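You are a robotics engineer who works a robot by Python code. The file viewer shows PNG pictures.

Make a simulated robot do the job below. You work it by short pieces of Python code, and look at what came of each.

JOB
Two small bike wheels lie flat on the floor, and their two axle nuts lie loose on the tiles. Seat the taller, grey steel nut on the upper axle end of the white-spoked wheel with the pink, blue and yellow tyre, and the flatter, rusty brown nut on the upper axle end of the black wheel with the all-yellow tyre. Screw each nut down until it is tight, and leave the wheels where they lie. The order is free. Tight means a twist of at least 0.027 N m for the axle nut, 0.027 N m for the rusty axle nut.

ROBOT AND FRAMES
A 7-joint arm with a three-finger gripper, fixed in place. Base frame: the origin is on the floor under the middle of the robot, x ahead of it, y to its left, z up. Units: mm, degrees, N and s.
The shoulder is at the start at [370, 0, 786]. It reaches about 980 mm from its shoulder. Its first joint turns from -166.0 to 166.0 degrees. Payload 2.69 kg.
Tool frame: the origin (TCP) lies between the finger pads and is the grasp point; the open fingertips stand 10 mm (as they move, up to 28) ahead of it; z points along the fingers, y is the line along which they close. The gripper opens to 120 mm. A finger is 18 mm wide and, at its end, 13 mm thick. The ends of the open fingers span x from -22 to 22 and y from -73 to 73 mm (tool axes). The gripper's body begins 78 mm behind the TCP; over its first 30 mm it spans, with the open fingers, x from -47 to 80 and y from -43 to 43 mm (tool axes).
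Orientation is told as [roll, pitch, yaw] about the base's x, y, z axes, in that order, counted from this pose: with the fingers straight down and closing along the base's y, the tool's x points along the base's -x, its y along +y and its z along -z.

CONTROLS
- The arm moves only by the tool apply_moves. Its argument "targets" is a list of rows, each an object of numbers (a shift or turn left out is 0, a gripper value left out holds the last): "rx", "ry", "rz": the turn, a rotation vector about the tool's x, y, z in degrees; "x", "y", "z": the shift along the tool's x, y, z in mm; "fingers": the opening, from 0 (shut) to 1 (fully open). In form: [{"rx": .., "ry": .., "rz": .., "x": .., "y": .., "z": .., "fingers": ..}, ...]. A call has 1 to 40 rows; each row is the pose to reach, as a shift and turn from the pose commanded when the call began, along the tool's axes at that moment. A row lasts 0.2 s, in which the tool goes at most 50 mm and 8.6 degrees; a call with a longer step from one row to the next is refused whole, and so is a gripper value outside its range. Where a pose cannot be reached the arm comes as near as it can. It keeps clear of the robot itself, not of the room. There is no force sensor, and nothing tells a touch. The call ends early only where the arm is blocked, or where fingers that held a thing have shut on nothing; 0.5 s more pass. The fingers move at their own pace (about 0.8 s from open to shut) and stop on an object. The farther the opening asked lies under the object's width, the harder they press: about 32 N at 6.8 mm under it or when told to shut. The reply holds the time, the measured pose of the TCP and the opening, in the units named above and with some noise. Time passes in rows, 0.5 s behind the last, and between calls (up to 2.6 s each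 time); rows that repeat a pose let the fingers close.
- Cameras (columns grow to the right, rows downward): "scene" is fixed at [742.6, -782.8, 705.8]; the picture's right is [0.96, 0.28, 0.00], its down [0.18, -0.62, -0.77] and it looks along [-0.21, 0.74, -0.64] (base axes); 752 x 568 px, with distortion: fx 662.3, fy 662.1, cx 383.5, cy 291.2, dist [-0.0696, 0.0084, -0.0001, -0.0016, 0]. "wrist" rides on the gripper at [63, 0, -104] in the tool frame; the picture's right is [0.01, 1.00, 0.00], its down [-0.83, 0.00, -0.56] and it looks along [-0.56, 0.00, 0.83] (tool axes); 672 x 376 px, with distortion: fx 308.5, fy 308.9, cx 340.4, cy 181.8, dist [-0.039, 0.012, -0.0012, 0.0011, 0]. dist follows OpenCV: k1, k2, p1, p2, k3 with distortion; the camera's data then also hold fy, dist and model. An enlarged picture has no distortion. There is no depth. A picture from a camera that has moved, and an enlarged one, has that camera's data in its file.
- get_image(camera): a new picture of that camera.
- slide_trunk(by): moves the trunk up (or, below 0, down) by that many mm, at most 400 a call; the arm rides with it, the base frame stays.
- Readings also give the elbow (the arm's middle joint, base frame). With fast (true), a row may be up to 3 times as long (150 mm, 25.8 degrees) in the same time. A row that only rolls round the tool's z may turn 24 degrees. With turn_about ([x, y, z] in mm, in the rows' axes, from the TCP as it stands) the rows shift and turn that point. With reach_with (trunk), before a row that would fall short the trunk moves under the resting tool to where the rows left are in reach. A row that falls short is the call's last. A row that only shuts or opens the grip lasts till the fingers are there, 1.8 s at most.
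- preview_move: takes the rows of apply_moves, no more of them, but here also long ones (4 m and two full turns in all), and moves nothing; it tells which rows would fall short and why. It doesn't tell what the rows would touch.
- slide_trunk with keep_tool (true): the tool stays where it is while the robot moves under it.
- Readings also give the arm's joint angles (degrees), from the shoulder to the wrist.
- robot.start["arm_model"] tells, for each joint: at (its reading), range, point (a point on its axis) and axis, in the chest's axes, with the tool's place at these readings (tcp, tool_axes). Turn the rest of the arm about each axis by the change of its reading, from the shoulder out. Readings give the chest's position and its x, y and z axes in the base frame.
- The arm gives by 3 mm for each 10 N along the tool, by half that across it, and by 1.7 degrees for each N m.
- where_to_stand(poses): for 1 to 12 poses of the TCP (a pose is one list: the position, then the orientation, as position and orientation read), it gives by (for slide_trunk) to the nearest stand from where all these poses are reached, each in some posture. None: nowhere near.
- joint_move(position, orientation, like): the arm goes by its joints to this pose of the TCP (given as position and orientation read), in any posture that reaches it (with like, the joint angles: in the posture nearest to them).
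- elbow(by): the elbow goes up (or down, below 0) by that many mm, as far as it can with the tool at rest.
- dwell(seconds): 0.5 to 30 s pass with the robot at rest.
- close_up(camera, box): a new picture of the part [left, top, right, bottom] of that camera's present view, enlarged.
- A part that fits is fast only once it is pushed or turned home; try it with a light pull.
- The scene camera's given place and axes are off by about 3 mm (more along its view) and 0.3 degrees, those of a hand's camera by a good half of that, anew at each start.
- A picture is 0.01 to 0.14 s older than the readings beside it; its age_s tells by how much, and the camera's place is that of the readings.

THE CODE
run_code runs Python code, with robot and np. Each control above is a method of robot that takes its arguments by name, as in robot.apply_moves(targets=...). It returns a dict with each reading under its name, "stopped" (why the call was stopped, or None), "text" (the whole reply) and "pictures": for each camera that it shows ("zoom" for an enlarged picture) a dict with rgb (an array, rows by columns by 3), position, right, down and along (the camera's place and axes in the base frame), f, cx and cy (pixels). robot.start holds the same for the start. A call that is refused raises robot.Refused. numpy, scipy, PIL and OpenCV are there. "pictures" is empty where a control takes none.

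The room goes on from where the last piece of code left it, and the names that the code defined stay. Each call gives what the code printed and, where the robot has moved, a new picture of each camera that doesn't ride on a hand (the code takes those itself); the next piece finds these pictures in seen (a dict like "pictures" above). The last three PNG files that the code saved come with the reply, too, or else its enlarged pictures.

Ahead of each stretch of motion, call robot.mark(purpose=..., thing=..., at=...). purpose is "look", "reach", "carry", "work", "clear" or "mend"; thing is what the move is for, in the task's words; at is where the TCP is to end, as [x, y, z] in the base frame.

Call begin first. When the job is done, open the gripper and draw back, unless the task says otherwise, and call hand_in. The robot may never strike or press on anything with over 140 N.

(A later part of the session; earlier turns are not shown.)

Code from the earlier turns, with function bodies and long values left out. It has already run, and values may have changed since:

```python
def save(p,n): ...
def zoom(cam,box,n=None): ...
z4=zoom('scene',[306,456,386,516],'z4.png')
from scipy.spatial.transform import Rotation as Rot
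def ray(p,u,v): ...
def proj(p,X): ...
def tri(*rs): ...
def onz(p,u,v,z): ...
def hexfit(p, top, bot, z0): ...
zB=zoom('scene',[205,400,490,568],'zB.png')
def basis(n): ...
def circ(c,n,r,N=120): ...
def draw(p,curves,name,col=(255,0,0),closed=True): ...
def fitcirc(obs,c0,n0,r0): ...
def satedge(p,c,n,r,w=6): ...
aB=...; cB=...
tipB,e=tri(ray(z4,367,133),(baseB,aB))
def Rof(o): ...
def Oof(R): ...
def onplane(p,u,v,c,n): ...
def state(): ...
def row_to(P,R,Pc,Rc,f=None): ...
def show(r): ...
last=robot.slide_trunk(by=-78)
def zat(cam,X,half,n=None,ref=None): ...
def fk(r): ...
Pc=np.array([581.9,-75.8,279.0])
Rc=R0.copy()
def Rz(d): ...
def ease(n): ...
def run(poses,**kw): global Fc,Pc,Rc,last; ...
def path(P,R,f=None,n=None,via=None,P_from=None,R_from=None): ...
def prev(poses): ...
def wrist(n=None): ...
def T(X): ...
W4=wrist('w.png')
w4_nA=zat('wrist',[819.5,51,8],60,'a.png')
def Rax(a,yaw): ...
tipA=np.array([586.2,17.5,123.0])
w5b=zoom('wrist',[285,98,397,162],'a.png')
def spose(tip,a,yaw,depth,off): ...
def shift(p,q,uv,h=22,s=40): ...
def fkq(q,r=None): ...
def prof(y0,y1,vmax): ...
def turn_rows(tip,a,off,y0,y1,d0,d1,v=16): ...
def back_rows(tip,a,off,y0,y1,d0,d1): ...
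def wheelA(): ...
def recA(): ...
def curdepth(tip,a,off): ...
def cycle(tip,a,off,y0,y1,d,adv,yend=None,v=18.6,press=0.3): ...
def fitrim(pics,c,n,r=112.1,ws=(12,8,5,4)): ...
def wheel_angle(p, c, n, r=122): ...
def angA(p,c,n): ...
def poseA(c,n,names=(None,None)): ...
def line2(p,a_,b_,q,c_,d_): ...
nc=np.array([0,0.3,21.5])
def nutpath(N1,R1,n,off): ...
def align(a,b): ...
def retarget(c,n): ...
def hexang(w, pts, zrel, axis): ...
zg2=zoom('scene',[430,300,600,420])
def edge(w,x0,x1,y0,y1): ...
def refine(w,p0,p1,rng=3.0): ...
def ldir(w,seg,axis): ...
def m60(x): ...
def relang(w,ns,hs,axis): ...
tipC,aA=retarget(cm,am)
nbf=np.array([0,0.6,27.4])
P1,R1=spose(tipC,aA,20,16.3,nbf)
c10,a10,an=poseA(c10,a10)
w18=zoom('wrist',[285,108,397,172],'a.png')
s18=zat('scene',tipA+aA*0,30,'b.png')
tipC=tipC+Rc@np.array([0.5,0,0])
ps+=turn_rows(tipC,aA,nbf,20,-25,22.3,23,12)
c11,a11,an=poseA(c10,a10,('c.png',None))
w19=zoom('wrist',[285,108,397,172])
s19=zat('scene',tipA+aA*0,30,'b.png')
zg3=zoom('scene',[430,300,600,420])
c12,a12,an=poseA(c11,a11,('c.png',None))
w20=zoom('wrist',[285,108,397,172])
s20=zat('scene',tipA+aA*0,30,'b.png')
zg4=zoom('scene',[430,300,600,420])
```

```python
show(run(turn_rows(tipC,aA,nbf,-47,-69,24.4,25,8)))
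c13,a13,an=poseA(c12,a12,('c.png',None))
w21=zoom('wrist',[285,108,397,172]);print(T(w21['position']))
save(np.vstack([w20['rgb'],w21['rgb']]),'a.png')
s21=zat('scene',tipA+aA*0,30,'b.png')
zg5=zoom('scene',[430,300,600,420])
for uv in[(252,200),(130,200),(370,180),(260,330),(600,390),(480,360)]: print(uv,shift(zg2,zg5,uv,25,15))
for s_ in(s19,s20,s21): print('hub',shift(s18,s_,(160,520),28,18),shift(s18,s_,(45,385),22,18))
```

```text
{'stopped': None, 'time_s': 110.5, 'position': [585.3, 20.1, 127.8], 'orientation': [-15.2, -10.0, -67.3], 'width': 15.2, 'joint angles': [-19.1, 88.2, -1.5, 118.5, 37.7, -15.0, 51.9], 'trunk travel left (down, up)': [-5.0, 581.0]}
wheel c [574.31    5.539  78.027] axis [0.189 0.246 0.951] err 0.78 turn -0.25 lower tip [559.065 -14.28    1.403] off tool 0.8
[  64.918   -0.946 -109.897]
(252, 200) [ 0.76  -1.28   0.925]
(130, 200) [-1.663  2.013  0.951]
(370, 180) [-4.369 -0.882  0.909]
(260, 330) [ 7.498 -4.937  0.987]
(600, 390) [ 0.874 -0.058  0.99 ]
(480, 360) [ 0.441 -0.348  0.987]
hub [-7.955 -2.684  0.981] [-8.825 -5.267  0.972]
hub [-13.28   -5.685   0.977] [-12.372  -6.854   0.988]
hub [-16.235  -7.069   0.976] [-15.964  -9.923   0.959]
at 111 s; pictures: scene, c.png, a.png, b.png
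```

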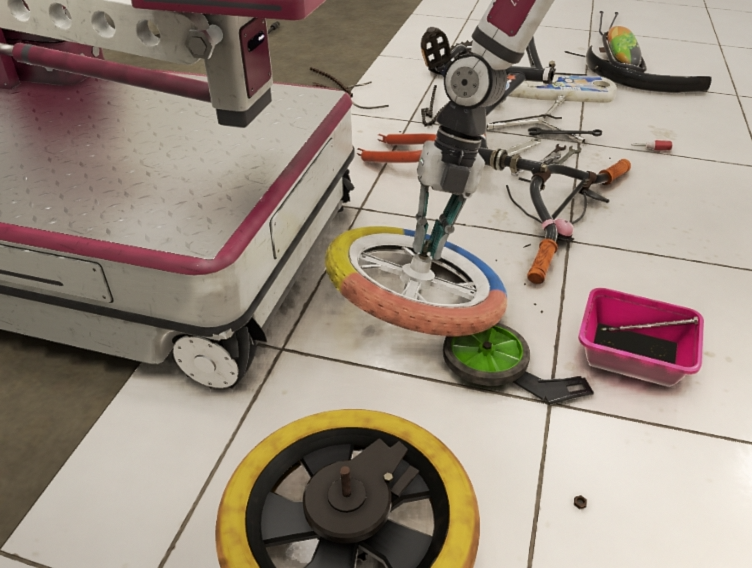

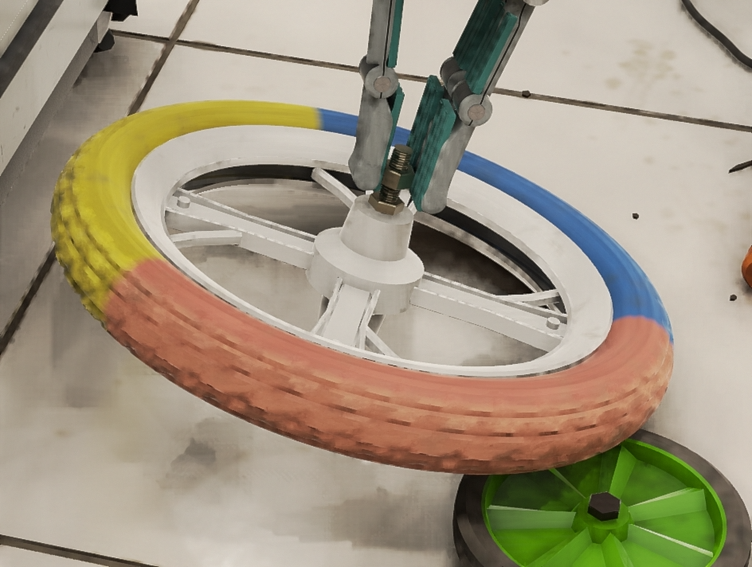

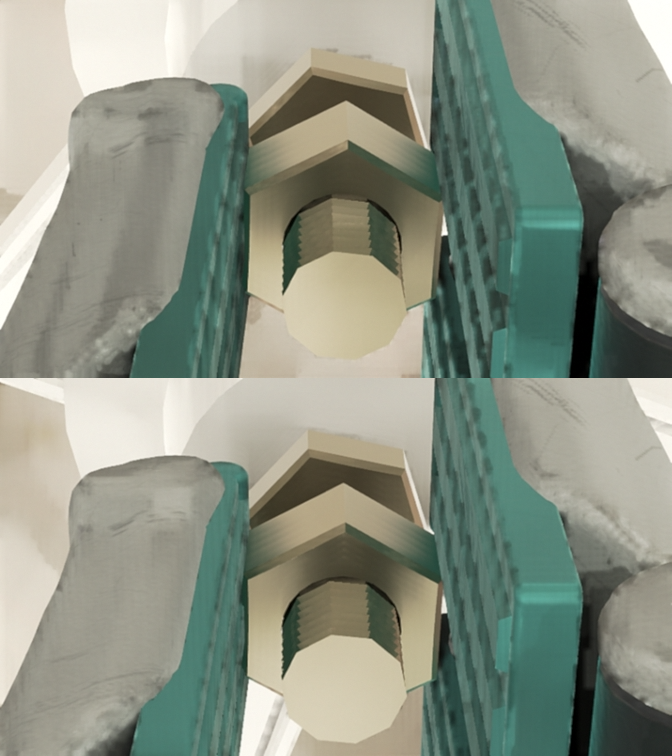

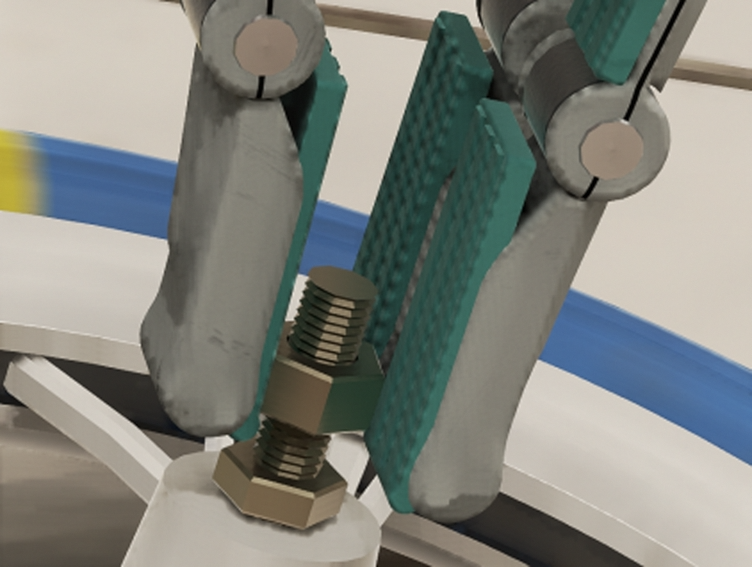

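```python
relang(w21,[((252,160),(343,105)),((343,105),(435,162))],[((250,125),(308,51)),((308,51),(403,71))],a13)
robot.mark(purpose='clear',thing='grey steel axle nut',at=[float(x) for x in spose(tipC,aA,-69,-25,nbf)[0]])
tipC=tipC+Rc@np.array([2.0,-0.6,0])
P1,R1=spose(tipC,aA,-69,20,nbf)
show(run([(P1,R1,None),(P1,R1,28/120)]))
c14,a14,an=poseA(c13,a13)
w22=zoom('wrist',[285,108,397,172],'a.png');print(T(w22['position']))
wB2=zat('wrist',[601,-427,80],100,'b.png')
nB0=np.array([850.2,-296.3,0])
def bez(ctrl,s):
    c=[np.array(x,float) for x in ctrl]
    while len(c)>1: c=[a+(b-a)*s for a,b in zip(c,c[1:])]
    return c[0]
def trap(n,k=0.3):
    v=np.minimum(1,np.minimum(np.arange(1,n+1),np.arange(n,0,-1))*k);return np.cumsum(v)/v.sum()
def flow(P,R,via,n,k0=0,k1=0,f=None):
    rv=Rot.from_matrix(Rc.T@R).as_rotvec();sr=np.r_[np.zeros(k0),trap(n-k0-k1),np.ones(k1)]
    return [(bez([Pc]+via+[P],s),Rc@Rot.from_rotvec(rv*t).as_matrix(),f) for s,t in zip(ease(n),sr)]
ps=flow(nB0+[0,0,42],Rof([0,0,90]),[Pc+aA*70,Pc+aA*110,[800,-250,220],[850,-296,140]],27,3,1)
print(np.array([p[0] for p in ps]));print(prev(ps+[(nB0+[0,0,25],Rof([0,0,90]),None)]))
```

```text
[53.2 47.1] [13.3  5.5] nut ahead of axle by 19.3
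{'stopped': None, 'time_s': 111.3, 'position': [585.8, 22.1, 128.1], 'orientation': [-15.4, -10.1, -67.8], 'width': 27.8, 'joint angles': [-19.6, 88.1, -1.5, 118.3, 38.4, -14.6, 52.1], 'trunk travel left (down, up)': [-5.0, 581.0]}
wheel c [572.984   6.094  78.792] axis [0.168 0.261 0.95 ] err 0.83 turn -0.625 lower tip [559.421 -14.974   2.186] off tool 0.8
[  64.178    0.51  -105.983]
[[ 586.056   22.086  128.165]
 [ 586.77    23.079  131.975]
 [ 587.94    24.542  137.912]
 [ 589.662   26.103  145.551]
 [ 592.2     27.105  154.397]
 [ 596.009   26.597  163.906]
 [ 601.69    23.418  173.491]
 [ 609.887   16.373  182.545]
 [ 621.152    4.459  190.464]
 [ 635.812  -12.921  196.673]
 [ 653.859  -35.788  200.66 ]
 [ 674.895  -63.516  202.007]
 [ 698.151  -94.873  200.422]
 [ 722.568 -128.17   195.766]
 [ 746.929 -161.492  188.07 ]
 [ 770.018 -192.962  177.54 ]
 [ 790.783 -220.995  164.551]
 [ 808.458 -244.497  149.63 ]
 [ 822.641 -262.963  133.419]
 [ 833.303 -276.471  116.639]
 [ 840.745 -285.584  100.043]
 [ 845.499 -291.171   84.376]
 [ 848.214 -294.214   70.342]
 [ 849.545 -295.633   58.572]
 [ 850.059 -296.157   49.622]
 [ 850.188 -296.286   43.964]
 [ 850.2   -296.3     42.   ]]
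every row is in reach
at 111 s; pictures: scene, a.png, b.png
```

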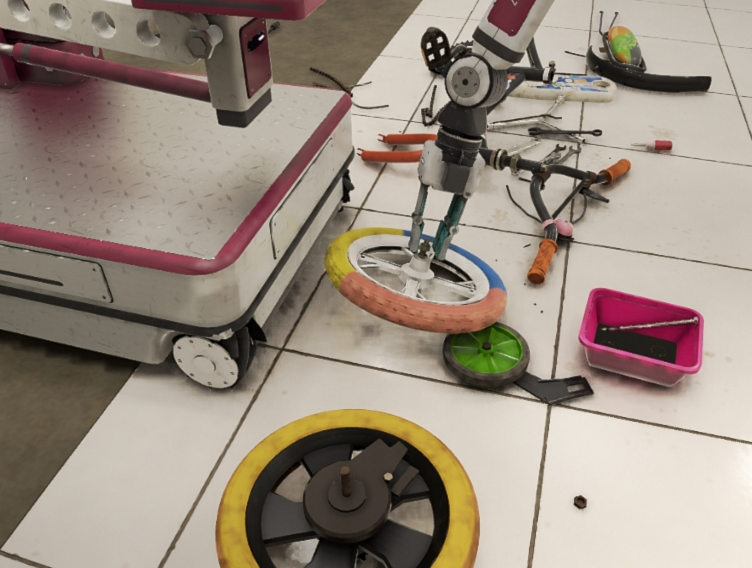

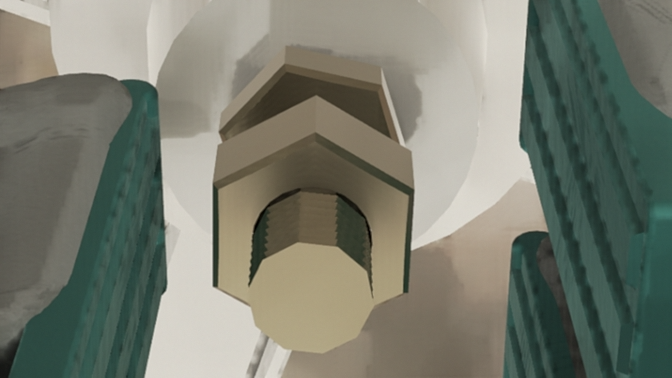

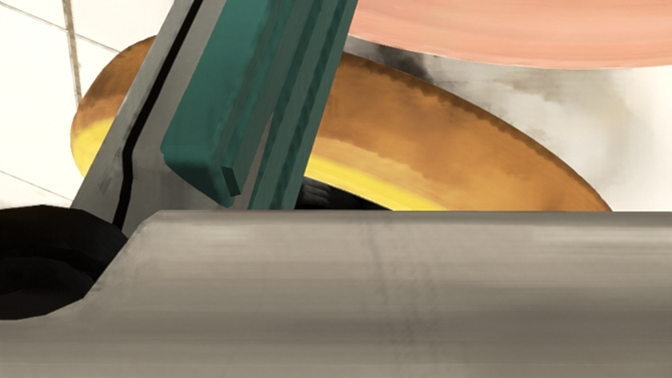

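```python
robot.mark(purpose='reach',thing='rusty axle nut',at=[850.2,-296.3,28])
show(run(ps))
W=wrist('w.png'); print(T(W['position']))
wb1=zoom('wrist',[285,98,397,162],'a.png')
sb1=zat('scene',nB0+[0,0,14],45,'b.png')
```

```text
{'stopped': None, 'time_s': 116.9, 'position': [850.6, -295.6, 44.7], 'orientation': [0.1, -0.1, 89.9], 'width': 27.8, 'joint angles': [45.9, 108.8, 31.8, 47.1, -57.9, 36.1, -94.9], 'trunk travel left (down, up)': [-5.0, 581.0]}
[  61.8   -1.5 -105.5]
at 117 s; pictures: scene, w.png, a.png, b.png
```

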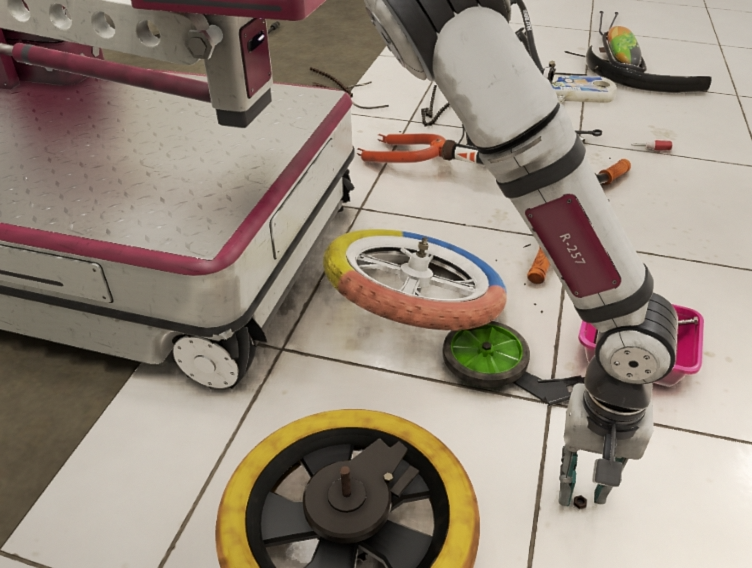

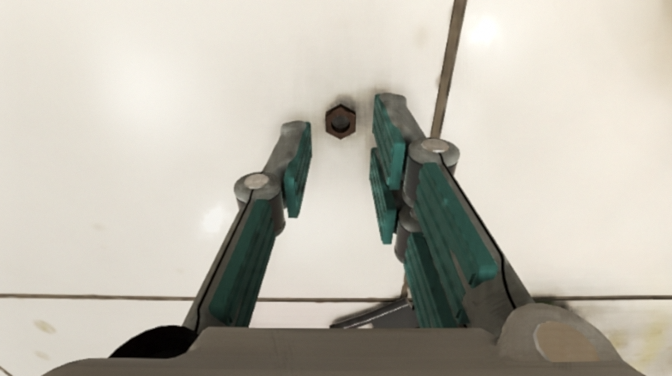

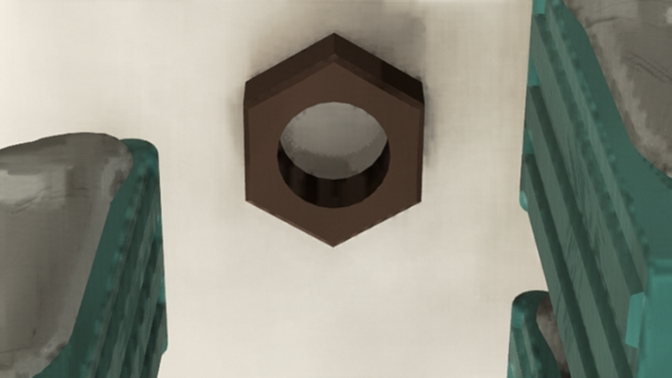

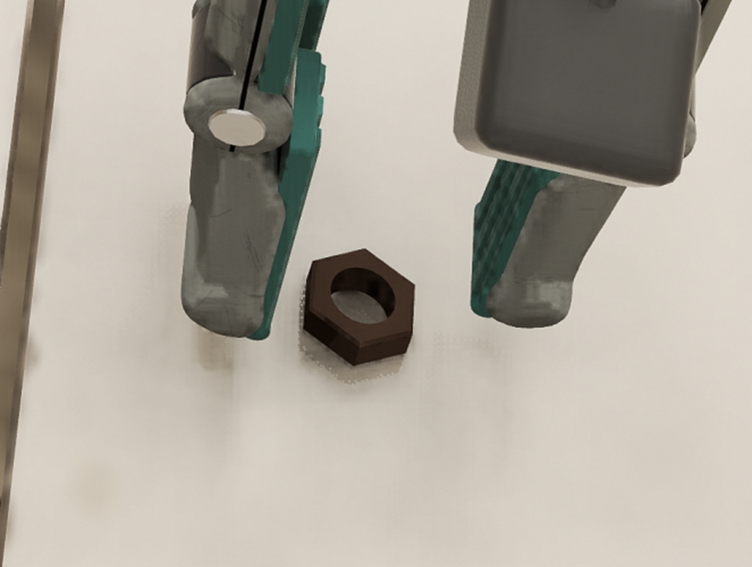

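```python
XA=onz(w4_nA,*proj(w4_nA,np.array(W4['position'])+100*(np.array(W4['along'])+np.array(W4['right'])*(354.5-w5b['cx'])/w5b['f']+np.array(W4['down'])*(284.5-w5b['cy'])/w5b['f']))[0],7.4)
relA=Rof([0,0,120.5]).T@(XA-W4['position']);print('in-grip nut from camera',relA)
XB=onz(wb1,334,155,4.9);relB=Rc.T@(XB-wb1['position']);print(XB,relB)
print(hexfit(wb1,[(334,57),(424,104),(421,203),(333,247),(246,201),(244,102)],[(334,33),(422,81),(246,80)],0))
dxy=relB[:2]-(relA[:2]-[0,1.1]);print(dxy)
Pg=Pc+Rc@np.array([dxy[0],dxy[1],15.0]);print(Pg)
assert np.abs(dxy).max()<3
robot.mark(purpose='reach',thing='rusty axle nut',at=[float(x) for x in Pg])
show(run(path(Pg,Rc,None,n=4)))
wb2=zoom('wrist',[285,98,397,162],'a.png');print(wb2['position'],T(wb2['position']))
sb2=zat('scene',nB0+[0,0,14],45,'b.png')
```

```text
in-grip nut from camera [-64.704   1.984 125.5  ]
[ 851.143 -296.674    4.9  ] [-61.426   0.557 142.6  ]
{'c': array([ 851.182, -296.982]), 'R': np.float64(8.601984390717451), 'AF': np.float64(14.899074010637037), 'vertex_deg': np.float64(29.756407313207077), 'h': np.float64(5.372331827002768), 'cost': np.float64(9.592998034981086)}
[ 3.277 -0.327]
[ 850.527 -299.577   27.   ]
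Traceback (most recent call last):
  File "code58", line 8, in <module>
    assert np.abs(dxy).max()<3
           ^^^^^^^^^^^^^^^^^^^
AssertionError
at 117 s; pictures: none, as the robot has not moved
```

```python
Pg=Pc+Rc@np.array([2.9,-0.5,14.8])
robot.mark(purpose='reach',thing='rusty axle nut',at=[float(x) for x in Pg])
show(run(path(Pg,Rc,None,n=4)))
wb2=zoom('wrist',[285,98,397,162],'a.png');print(wb2['position'],T(wb2['position']))
sb2=zat('scene',nB0+[0,0,14],45,'b.png')
```

```text
{'stopped': None, 'time_s': 118.0, 'position': [849.1, -299.2, 27.9], 'orientation': [0.1, -0.1, 89.9], 'width': 27.8, 'joint angles': [45.1, 112.2, 33.4, 41.1, -56.7, 37.5, -98.5], 'trunk travel left (down, up)': [-5.0, 581.0]}
[ 849.4 -362.5  132.6] [  63.3    1.3 -105.4]
at 118 s; pictures: scene, a.png, b.png
```

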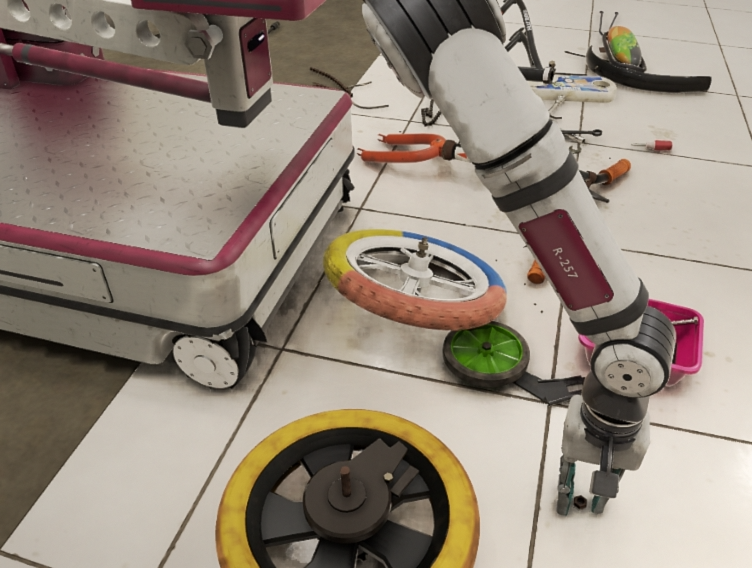

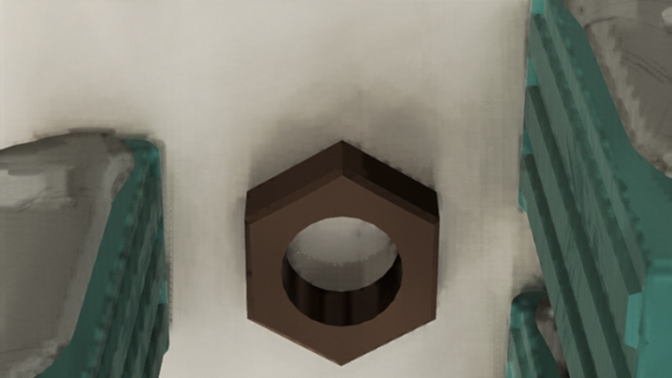

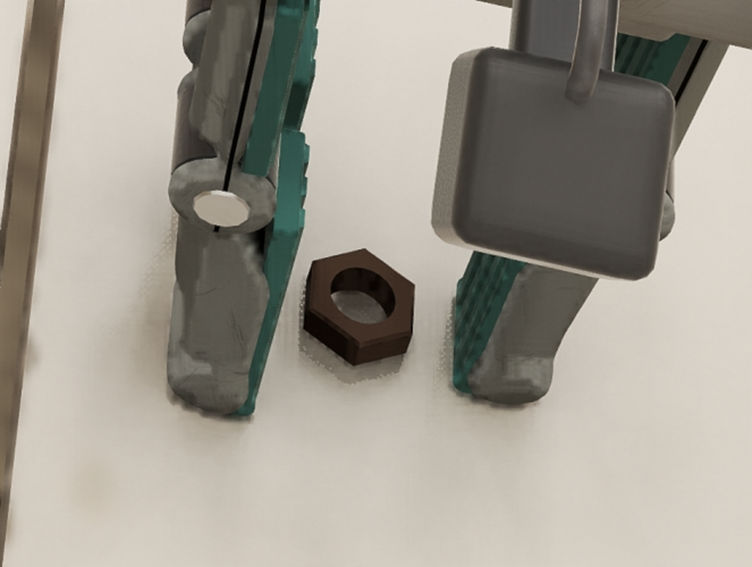

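```python
show(run([(Pc.copy(),Rc.copy(),10/120)]))
wb3=zoom('wrist',[285,98,397,162],'a.png');print(wb3['position'],T(wb3['position']))
sb3=zat('scene',nB0+[0,0,14],45,'b.png')
zB1=zoom('scene',[205,400,490,568])
print(shift(zB,zB1,(483,262)),shift(zB,zB1,(371,246)))
```

```text
{'stopped': None, 'time_s': 119.3, 'position': [849.2, -299.1, 27.5], 'orientation': [0.2, -0.1, 89.8], 'width': 15.2, 'joint angles': [45.1, 112.3, 33.4, 41.0, -56.6, 37.5, -98.6], 'trunk travel left (down, up)': [-5.0, 581.0]}
[ 851.4 -362.1  131. ] [  62.9   -0.7 -103.8]
[-0.015 -0.014  0.998] [ 0.021 -0.015  0.99 ]
at 119 s; pictures: scene, a.png, b.png
```

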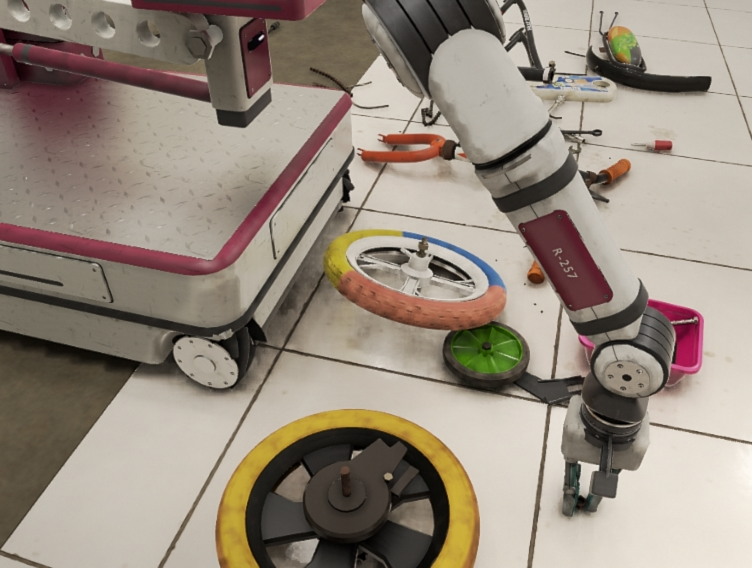

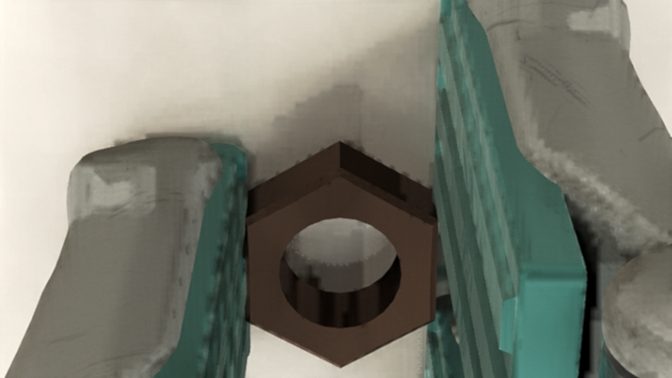

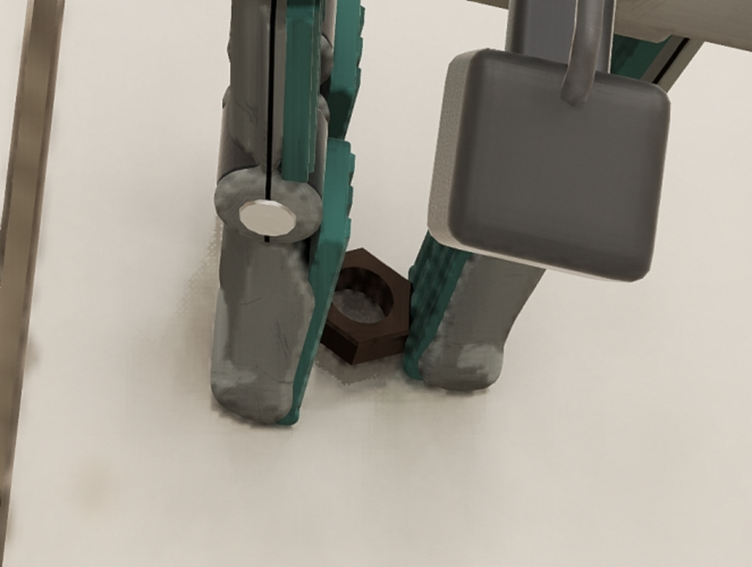

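```python
aBv=np.array([0,0,1.]); tipD=np.array([602,-428,153.]); nbB=np.array([0,0,27.4])
Ph,Rh=spose(tipD,aBv,112,-16,nbB)
ps=flow(Ph,Rh,[Pc+[0,0,110],[800,-330,230],Ph+[10,5,45]],16,2,1)
print(np.array([p[0] for p in ps]));t=prev(ps);print(t)
robot.mark(purpose='carry',thing='rusty axle nut',at=[602,-428,150])
if 'every' in t:
    show(run(ps))
    WB=wrist('w.png'); print(T(WB['position']))
    wb4=zoom('wrist',[285,98,397,162],'a.png')
    sb4=zat('scene',tipB+[0,0,0],50,'b.png')
```

```text
[[ 850.661 -299.223   32.128]
 [ 850.112 -299.551   45.896]
 [ 847.866 -300.859   66.731]
 [ 842.191 -304.083   92.504]
 [ 831.177 -310.183  120.753]
 [ 813.301 -319.859  148.847]
 [ 788.065 -333.254  174.253]
 [ 756.469 -349.75   194.875]
 [ 721.09  -367.972  209.342]
 [ 685.655 -386.023  217.201]
 [ 654.156 -401.929  218.955]
 [ 629.753 -414.168  215.935]
 [ 613.825 -422.117  210.057]
 [ 605.592 -426.213  203.502]
 [ 602.582 -427.71   198.379]
 [ 602.    -428.     196.4  ]]
every row is in reach
{'stopped': None, 'time_s': 122.9, 'position': [601.5, -427.8, 198.1], 'orientation': [0.2, 0.1, 111.9], 'width': 15.2, 'joint angles': [78.8, 78.8, 22.3, 94.6, -72.6, 23.2, -114.9], 'trunk travel left (down, up)': [-5.0, 581.0]}
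[  63.16   -1.23 -107.  ]
at 123 s; pictures: scene, w.png, a.png, b.png
```

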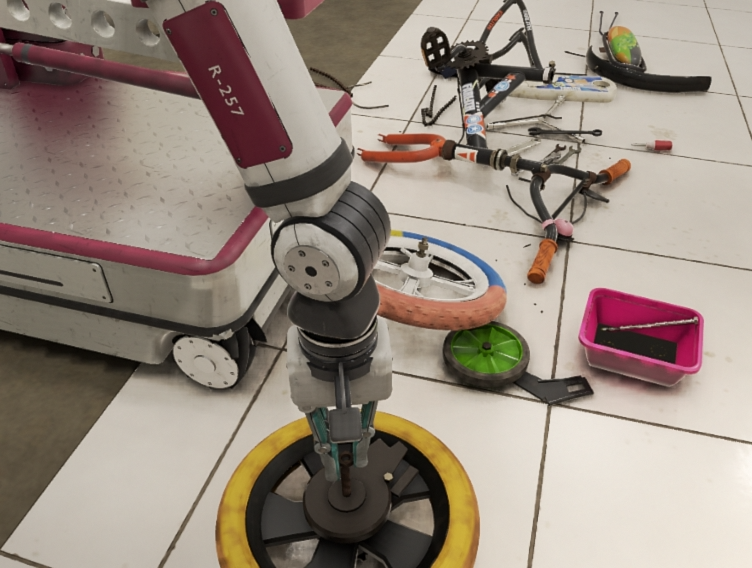

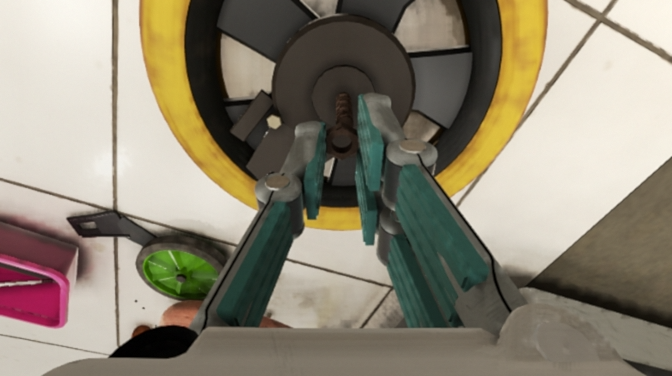

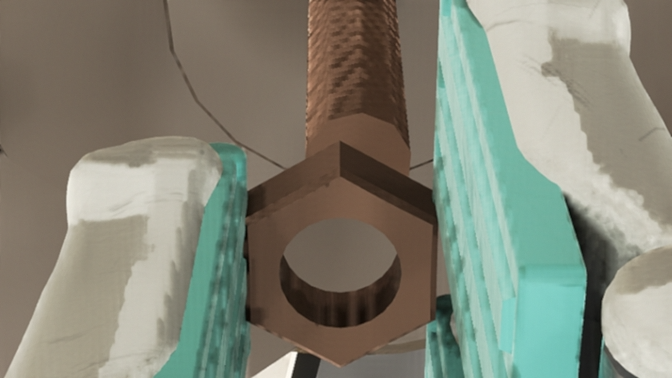

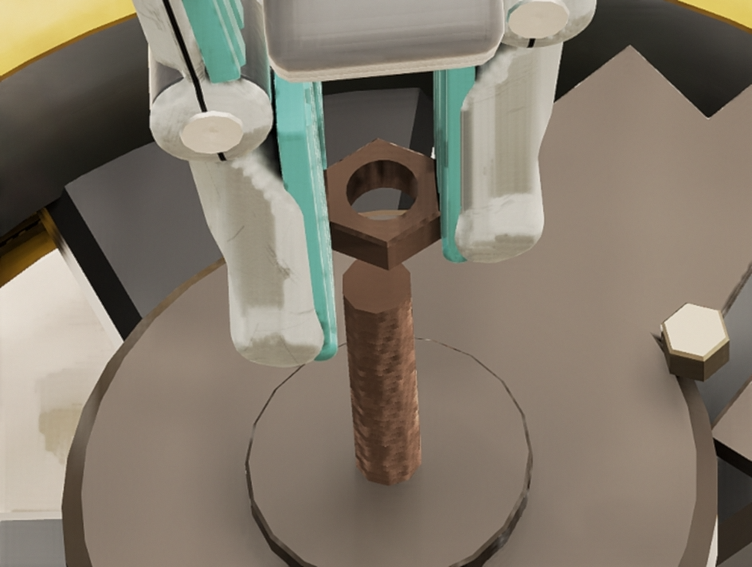

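```python
N,e=tri(ray(wb4,340,272.5),ray(sb4,382,189.5));print('nut top',T(N),e)
X,e=tri(ray(wb4,358,163),ray(z4,367,133));print('tip',T(X),e,X)
d=T(X)-T(N);print(d)
wbr=zoom('wrist',[120,0,570,252],'a.png')
wb5=zoom('wrist',[268,55,418,139],'b.png')
cb,ab,e=fitrim([wbr],cB,aB,r=106.7,ws=(6,4,3));print('rim wrist',cb,ab,e,Rc.T@(cb-wbr['position']))
cb2,ab2,e=fitrim([zB],cB,aB,r=106.7,ws=(6,4,3));print('rim scene',cb2,ab2,e)
print('nut from cam',Rc.T@(onz(wb4,340,272.5,wb4['position'][2]-127.5)-wb4['position']))
for dz in(143,145,147,149,151): print(dz,Rc.T@(onz(wb4,358,163,wb4['position'][2]-dz)-wb4['position']))
# under the wheel
zu=zoom('scene',[335,535,405,568],'c.png')
```

```text
nut top [ 1.367 -0.509 15.587] [0.37, 0.37]
tip [ 1.565  1.06  35.547] [0.45, 0.45] [ 601.604 -429.848  160.853]
[ 0.197  1.569 19.96 ]
rim wrist [ 600.92  -428.977   90.049] [ 0.001 -0.003  1.   ] 0.0421517394978963 [-62.658   2.597 213.351]
rim scene [ 600.985 -426.644   88.975] [-0.004 -0.001  1.   ] 0.03398066863127269
nut from cam [-64.304   1.13  127.5  ]
143 [-61.841   2.748 143.   ]
145 [-62.706   2.787 145.   ]
147 [-63.571   2.825 147.   ]
149 [-64.436   2.864 149.   ]
151 [-65.3     2.902 151.   ]
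at 123 s; pictures: a.png, b.png, c.png
```

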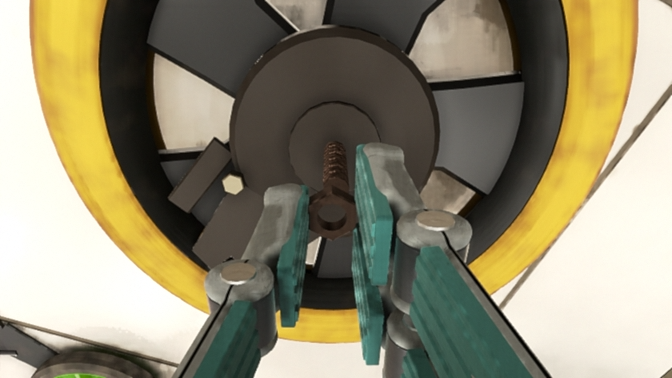

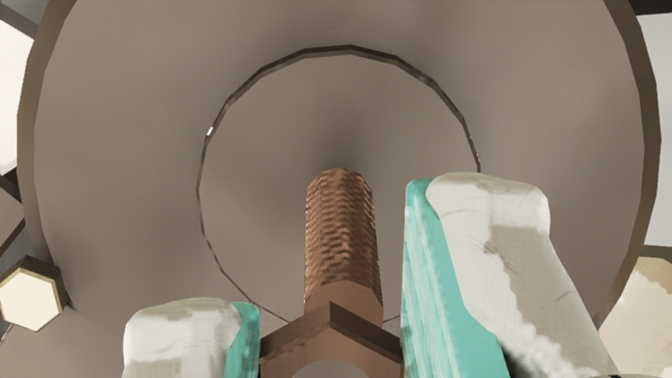

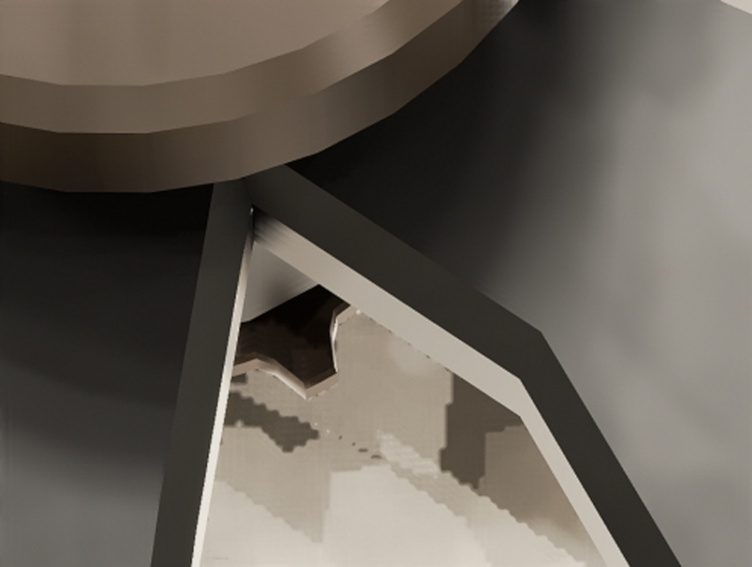

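```python
tipD=Pc+Rc@(nbB+[0.55,1.62,14.7]);print(tipD)
show(run(path(*spose(tipD,aBv,112,-2.2,nbB),None,n=4)))
wb6=zoom('wrist',[285,98,397,162],'a.png')
sb6=zoom('scene',[306,446,386,506],'b.png')
wbr=zoom('wrist',[120,0,570,252]);cb,ab,e=fitrim([wbr],cB,aB,r=108,ws=(6,4,3));print('rim wrist',ab,e,Rc.T@(cb-wbr['position']))
```

```text
[ 600.704 -429.117  154.3  ]
{'stopped': None, 'time_s': 124.1, 'position': [600.0, -429.3, 185.5], 'orientation': [0.2, 0.0, 111.9], 'width': 15.2, 'joint angles': [78.6, 80.5, 21.9, 93.0, -72.8, 22.8, -115.2], 'trunk travel left (down, up)': [-5.0, 581.0]}
rim wrist [ 0.001 -0.003  1.   ] 0.04712330756709093 [-64.096   1.226 203.192]
at 124 s; pictures: scene, a.png, b.png
```

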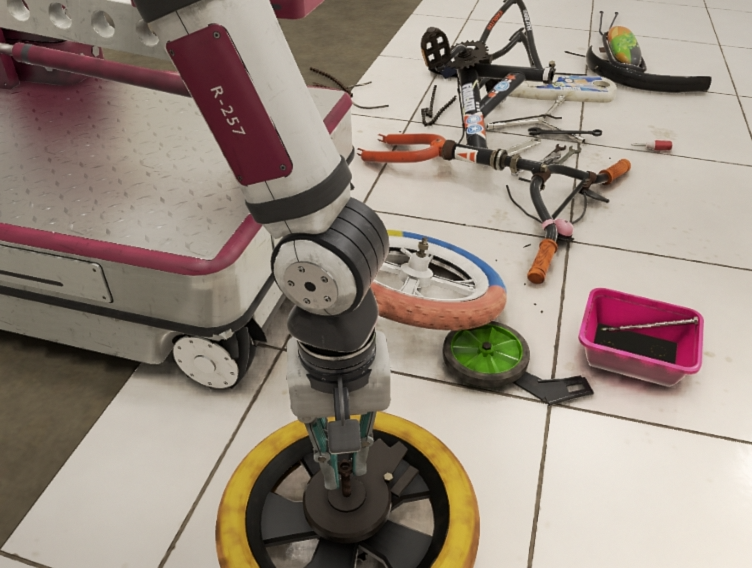

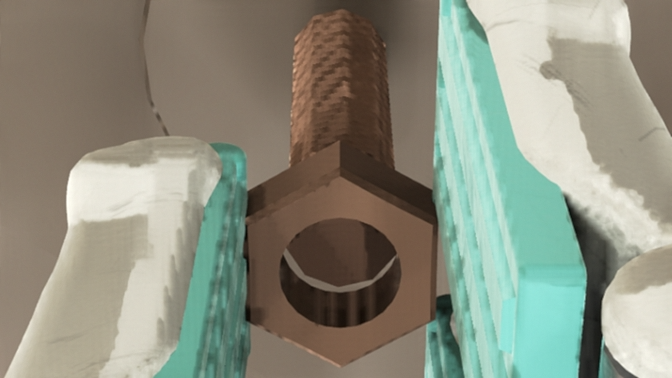

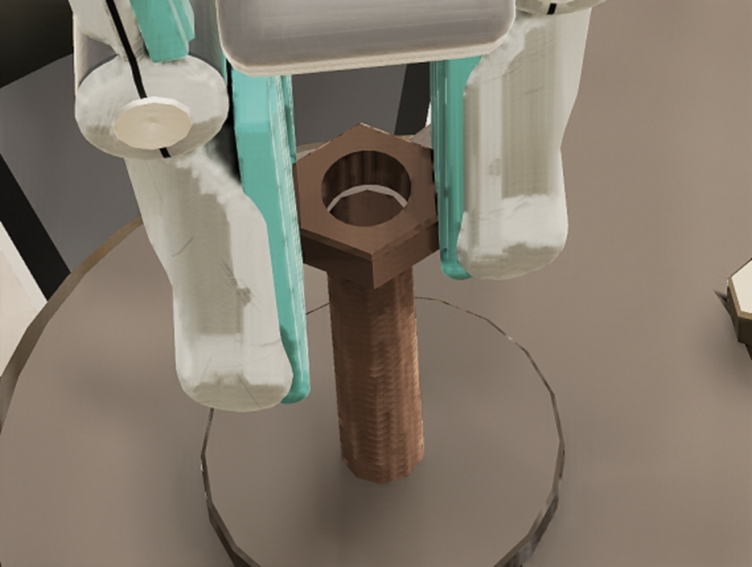

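```python
tipD=tipD+[0,0,1.5]+Rc@np.array([0.1,0,0])
aBv=np.array([0.0,-0.002,1.]);aBv/=np.linalg.norm(aBv)
robot.mark(purpose='carry',thing='rusty axle nut',at=[float(x) for x in spose(tipD,aBv,112,30,nbB)[0]])
def wheelB():
    z=zoom('scene',[205,400,490,568]);w=zoom('wrist',[60,0,620,315])
    c,n,e=fitrim([w],cB,aB,r=107.5,ws=(8,5,3));rel=Rc.T@(c-w['position'])
    sh=[shift(zB,z,uv,20,14) for uv in[(168,305),(160,432),(592,312),(597,422)]]
    return dict(z=z,w=w,n=n,rel=rel,e=e,sh=np.array(sh))
def repB(b): print('rel',b['rel'],'axis',b['n'],'depth',round(Z0-b['rel'][2],2),'cmd',round(curdepth(tipD,aBv,nbB),2),'spokes',np.round(b['sh'][:,:2].ravel(),1),np.round(b['sh'][:,2].min(),2))
b0=wheelB();Z0=b0['rel'][2]-0.7;repB(b0)
show(run(path(*spose(tipD,aBv,112,6,nbB),None,n=4)));b=wheelB();repB(b)
wb7=zoom('wrist',[285,108,397,172],'a.png')
sb7=zoom('scene',[306,446,386,506],'b.png')
```

```text
rel [-64.012   1.251 202.359] axis [-0.001 -0.     1.   ] depth -0.7 cmd -0.7 spokes [-0.1 -0.  -0.  -0.   0.   0.  -0.  -0.1] 1.0
{'stopped': None, 'time_s': 125.3, 'position': [599.4, -428.3, 178.4], 'orientation': [0.2, 0.1, 111.9], 'width': 15.2, 'joint angles': [79.5, 81.8, 23.0, 92.2, -75.1, 23.7, -114.2], 'trunk travel left (down, up)': [-5.0, 581.0]}
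rel [-63.646   1.052 195.824] axis [-0.001 -0.     1.   ] depth 5.84 cmd 6.0 spokes [-0.1 -0.1 -0.  -0.1  0.   0.  -0.  -0.1] 1.0
at 125 s; pictures: scene, a.png, b.png
```

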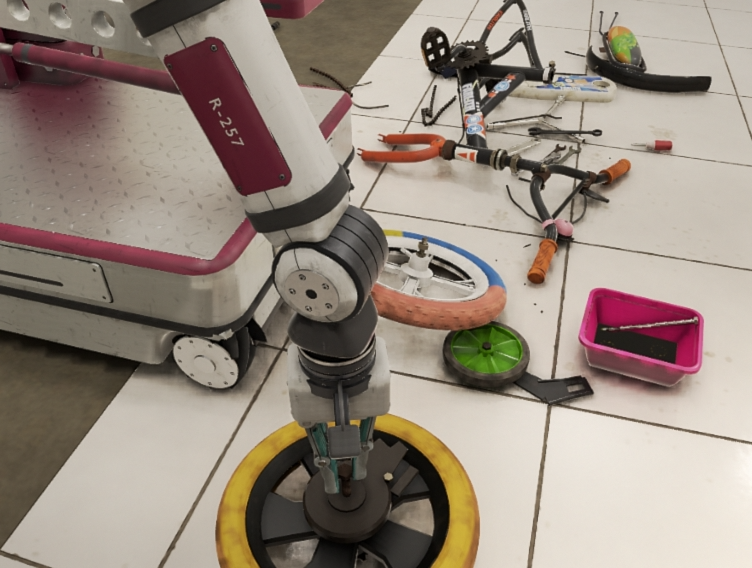

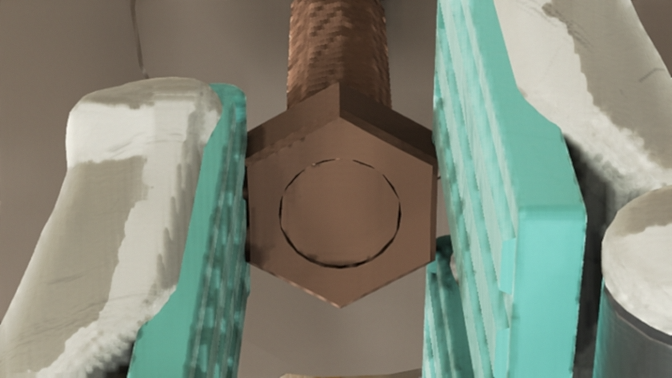

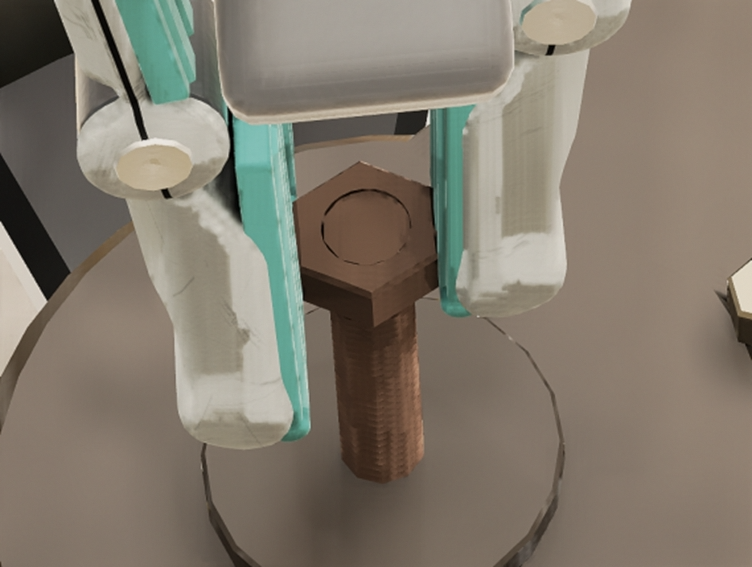

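```python
for d_ in(13,20,27,33,38):
    run(path(*spose(tipD,aBv,112,d_,nbB),None,n=2));b=wheelB();repB(b)
    w=zoom('wrist',[285,108,397,172],'a.png');sl=shift(wb7,w,(340,112),20,30);print('  slip',sl)
    if last['stopped'] or d_-(Z0-b['rel'][2])>0.9 or abs(sl[1])>3 or np.abs(b['sh'][:,:2]).max()>3: break
sb8=zoom('scene',[306,446,386,506],'b.png');show(last)
```

```text
rel [-62.98    1.035 188.251] axis [-0.001 -0.002  1.   ] depth 13.41 cmd 13.0 spokes [-0.1 -0.  -0.  -0.   0.   0.  -0.  -0. ] 1.0
  slip [0.025 0.025 0.921]
rel [-63.992   1.446 181.595] axis [-0.003 -0.001  1.   ] depth 20.06 cmd 20.0 spokes [-0.1  0.1  0.   0.2  0.   0.1 -0.1  0.2] 0.99
  slip [0.055 0.305 0.939]
rel [-63.265   1.772 173.868] axis [-0.002  0.003  1.   ] depth 27.79 cmd 27.0 spokes [-0.1 -0.1 -0.  -0.1  0.   0.   0.  -0.1] 0.99
  slip [ 0.13  -0.189  0.921]
rel [-63.848   1.523 168.788] axis [ 0.003 -0.003  1.   ] depth 32.87 cmd 33.0 spokes [ 0.1 -0.   0.3  0.1  0.3  0.4  0.3  0.5] 0.99
  slip [0.034 0.114 0.964]
rel [-64.434   1.173 163.215] axis [-0.002  0.     1.   ] depth 38.44 cmd 38.0 spokes [-0.2  0.2  0.   0.4  0.   0.2 -0.   0.4] 0.98
  slip [-0.004 -1.298  0.923]
{'stopped': None, 'time_s': 129.1, 'position': [600.5, -428.8, 146.7], 'orientation': [0.2, 0.0, 111.9], 'width': 15.2, 'joint angles': [78.6, 86.1, 22.0, 87.9, -75.2, 22.8, -114.9], 'trunk travel left (down, up)': [-5.0, 581.0]}
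at 129 s; pictures: scene, a.png, b.png
```

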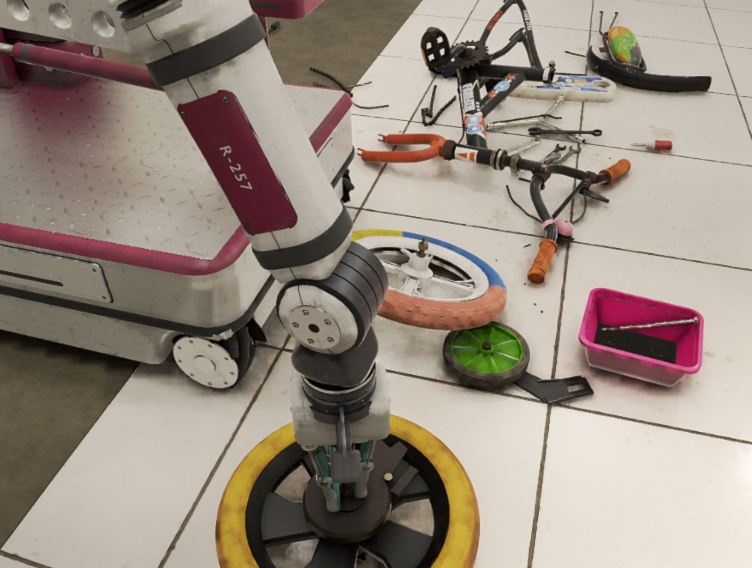

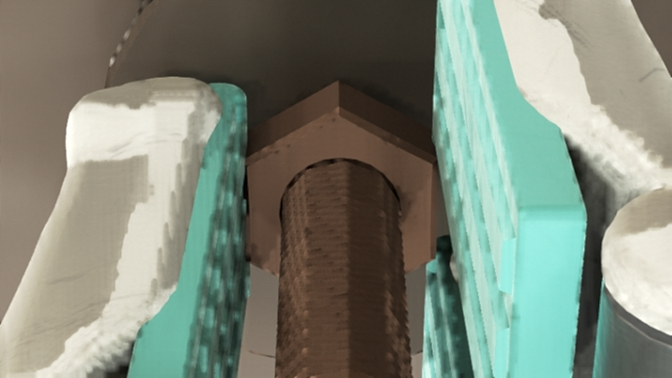

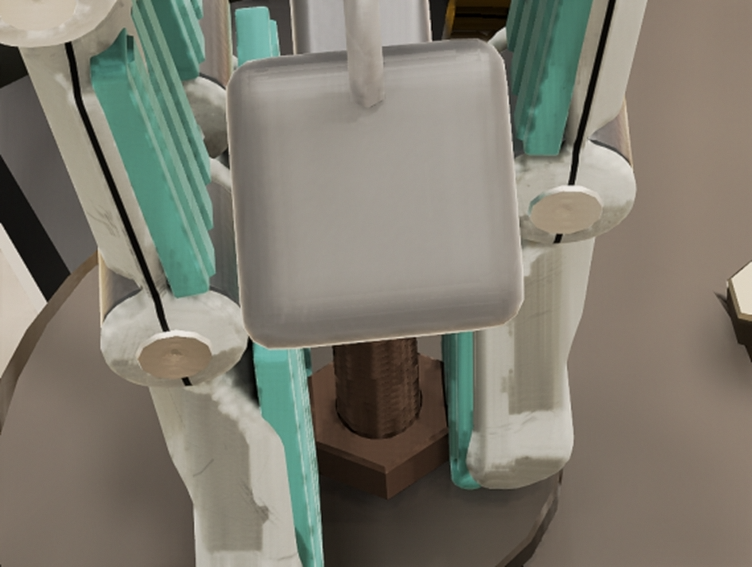

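```python
wb8=zoom('wrist',[285,108,397,172])
robot.mark(purpose='work',thing='rusty axle nut',at=[float(x) for x in spose(tipD,aBv,-68,40,nbB)[0]])
ps=[(*spose(tipD,aBv,112,39.2,nbB),None)]+turn_rows(tipD,aBv,nbB,112,-68,39.6,40.1,16)
print(prev(ps+turn_rows(tipD,aBv,nbB,-68,-248,40,41,16)))
show(run(ps));b=wheelB();repB(b);save(b['z'],'c.png')
print('brake bolt',shift(zB,b['z'],(483,262),16,25),shift(zB,b['z'],(530,265),25,25))
wb9=zoom('wrist',[285,108,397,172],'a.png');print(shift(wb7,wb9,(340,112),20,30))
sb9=zoom('scene',[306,446,386,506],'b.png')
```

```text
would fall short: row 14, 15, 16, 17, 18, 19, 20, 21, 22 (row 14: joint 7 at its end (1 is at the shoulder); short by 0.0 mm and 119.0 degrees; another posture of the arm reaches the last pose; with reach_with the robot looks for a place from which the rows are in reach)
{'stopped': None, 'time_s': 132.4, 'position': [600.0, -429.9, 144.8], 'orientation': [-0.1, 0.2, -68.4], 'width': 15.2, 'joint angles': [61.7, 82.9, 0.3, 87.6, -1.3, 9.6, 8.0], 'trunk travel left (down, up)': [-5.0, 581.0]}
rel [-63.393   0.422 162.823] axis [0.001 0.006 1.   ] depth 38.84 cmd 40.1 spokes [ 0.2 -0.5  0.4 -0.7  0.2  0.1  0.2 -0.1] 0.98
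brake bolt [ 0.682 -0.315  0.971] [-9.215 11.744  0.765]
[ 17.16  -26.074   0.697]
at 132 s; pictures: scene, c.png, a.png, b.png
```

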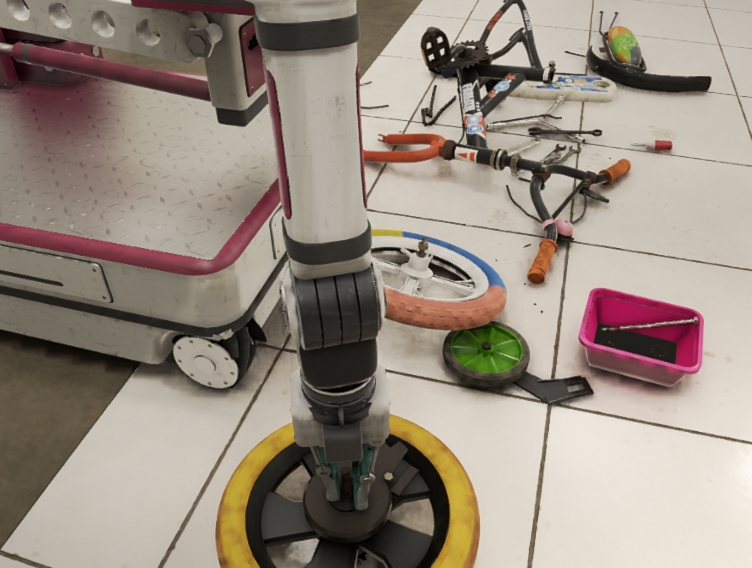

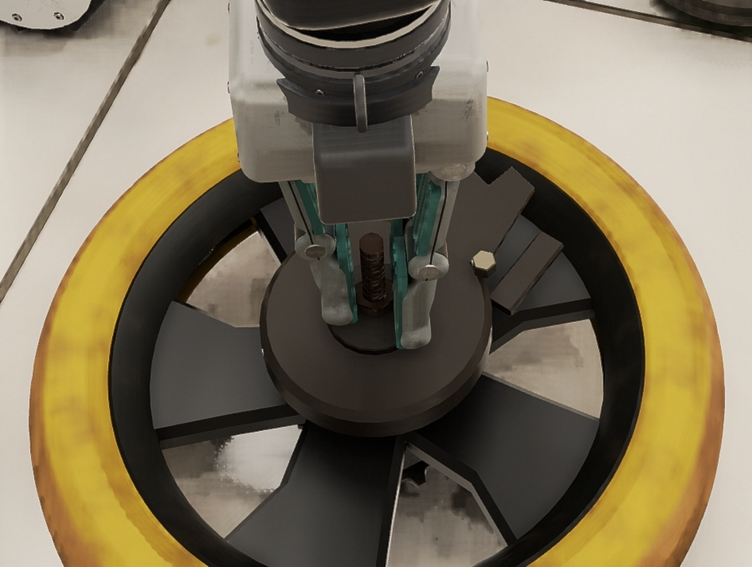

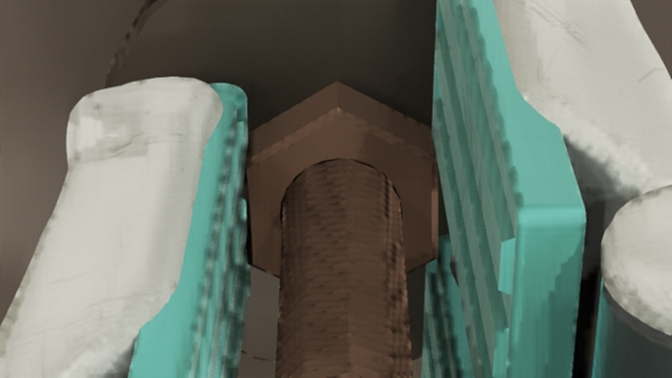

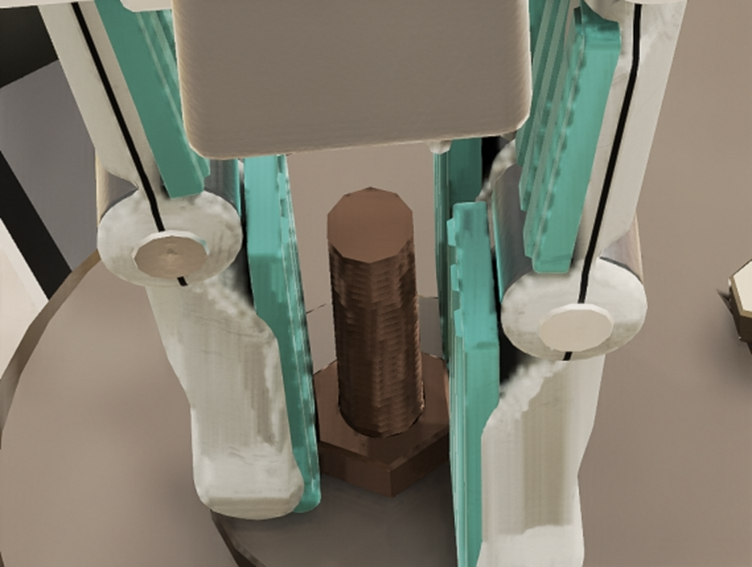

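```python
ps=turn_rows(tipD,aBv,nbB,-68,-248,40.0,40.4,16)
t=prev(ps[:-1]);print(t)
if 'every' in t:
    show(run(ps));b=wheelB();repB(b)
    print('brake bolt',shift(zB,b['z'],(483,262),16,25))
    wb10=zoom('wrist',[285,108,397,172],'a.png')
    sb10=zoom('scene',[306,446,386,506])
    save(np.hstack([sb8['rgb'][:,200:560],sb10['rgb'][:,200:560]]),'b.png')
    for uv in[(386,475),(175,354),(565,210)]: print(shift(sb8,sb10,uv,30,20))
    print(shift(sb8,sb10,(730,300),20,15))
    pp=proj(sb10,[[601,-427,120],[601,-427,119]]);print(pp[1]-pp[0])
```

```text
every row is in reach
{'stopped': None, 'time_s': 135.4, 'position': [599.7, -430.3, 143.5], 'orientation': [-0.1, -0.2, 111.6], 'width': 15.2, 'joint angles': [45.3, 86.2, -21.0, 87.4, 73.0, 22.2, 129.8], 'trunk travel left (down, up)': [-5.0, 581.0]}
rel [-64.156   0.436 162.025] axis [-0.002 -0.003  1.   ] depth 39.63 cmd 40.4 spokes [-0.1  0.2 -0.2  0.6  0.1  0.4  0.   0.7] 0.99
brake bolt [0.091 0.62  0.984]
[2.405 5.91  0.974]
[-0.18  10.523  0.978]
[-1.361  9.371  0.968]
[0.034 0.319 0.994]
[0.332 5.231]
at 135 s; pictures: scene, a.png, b.png
```

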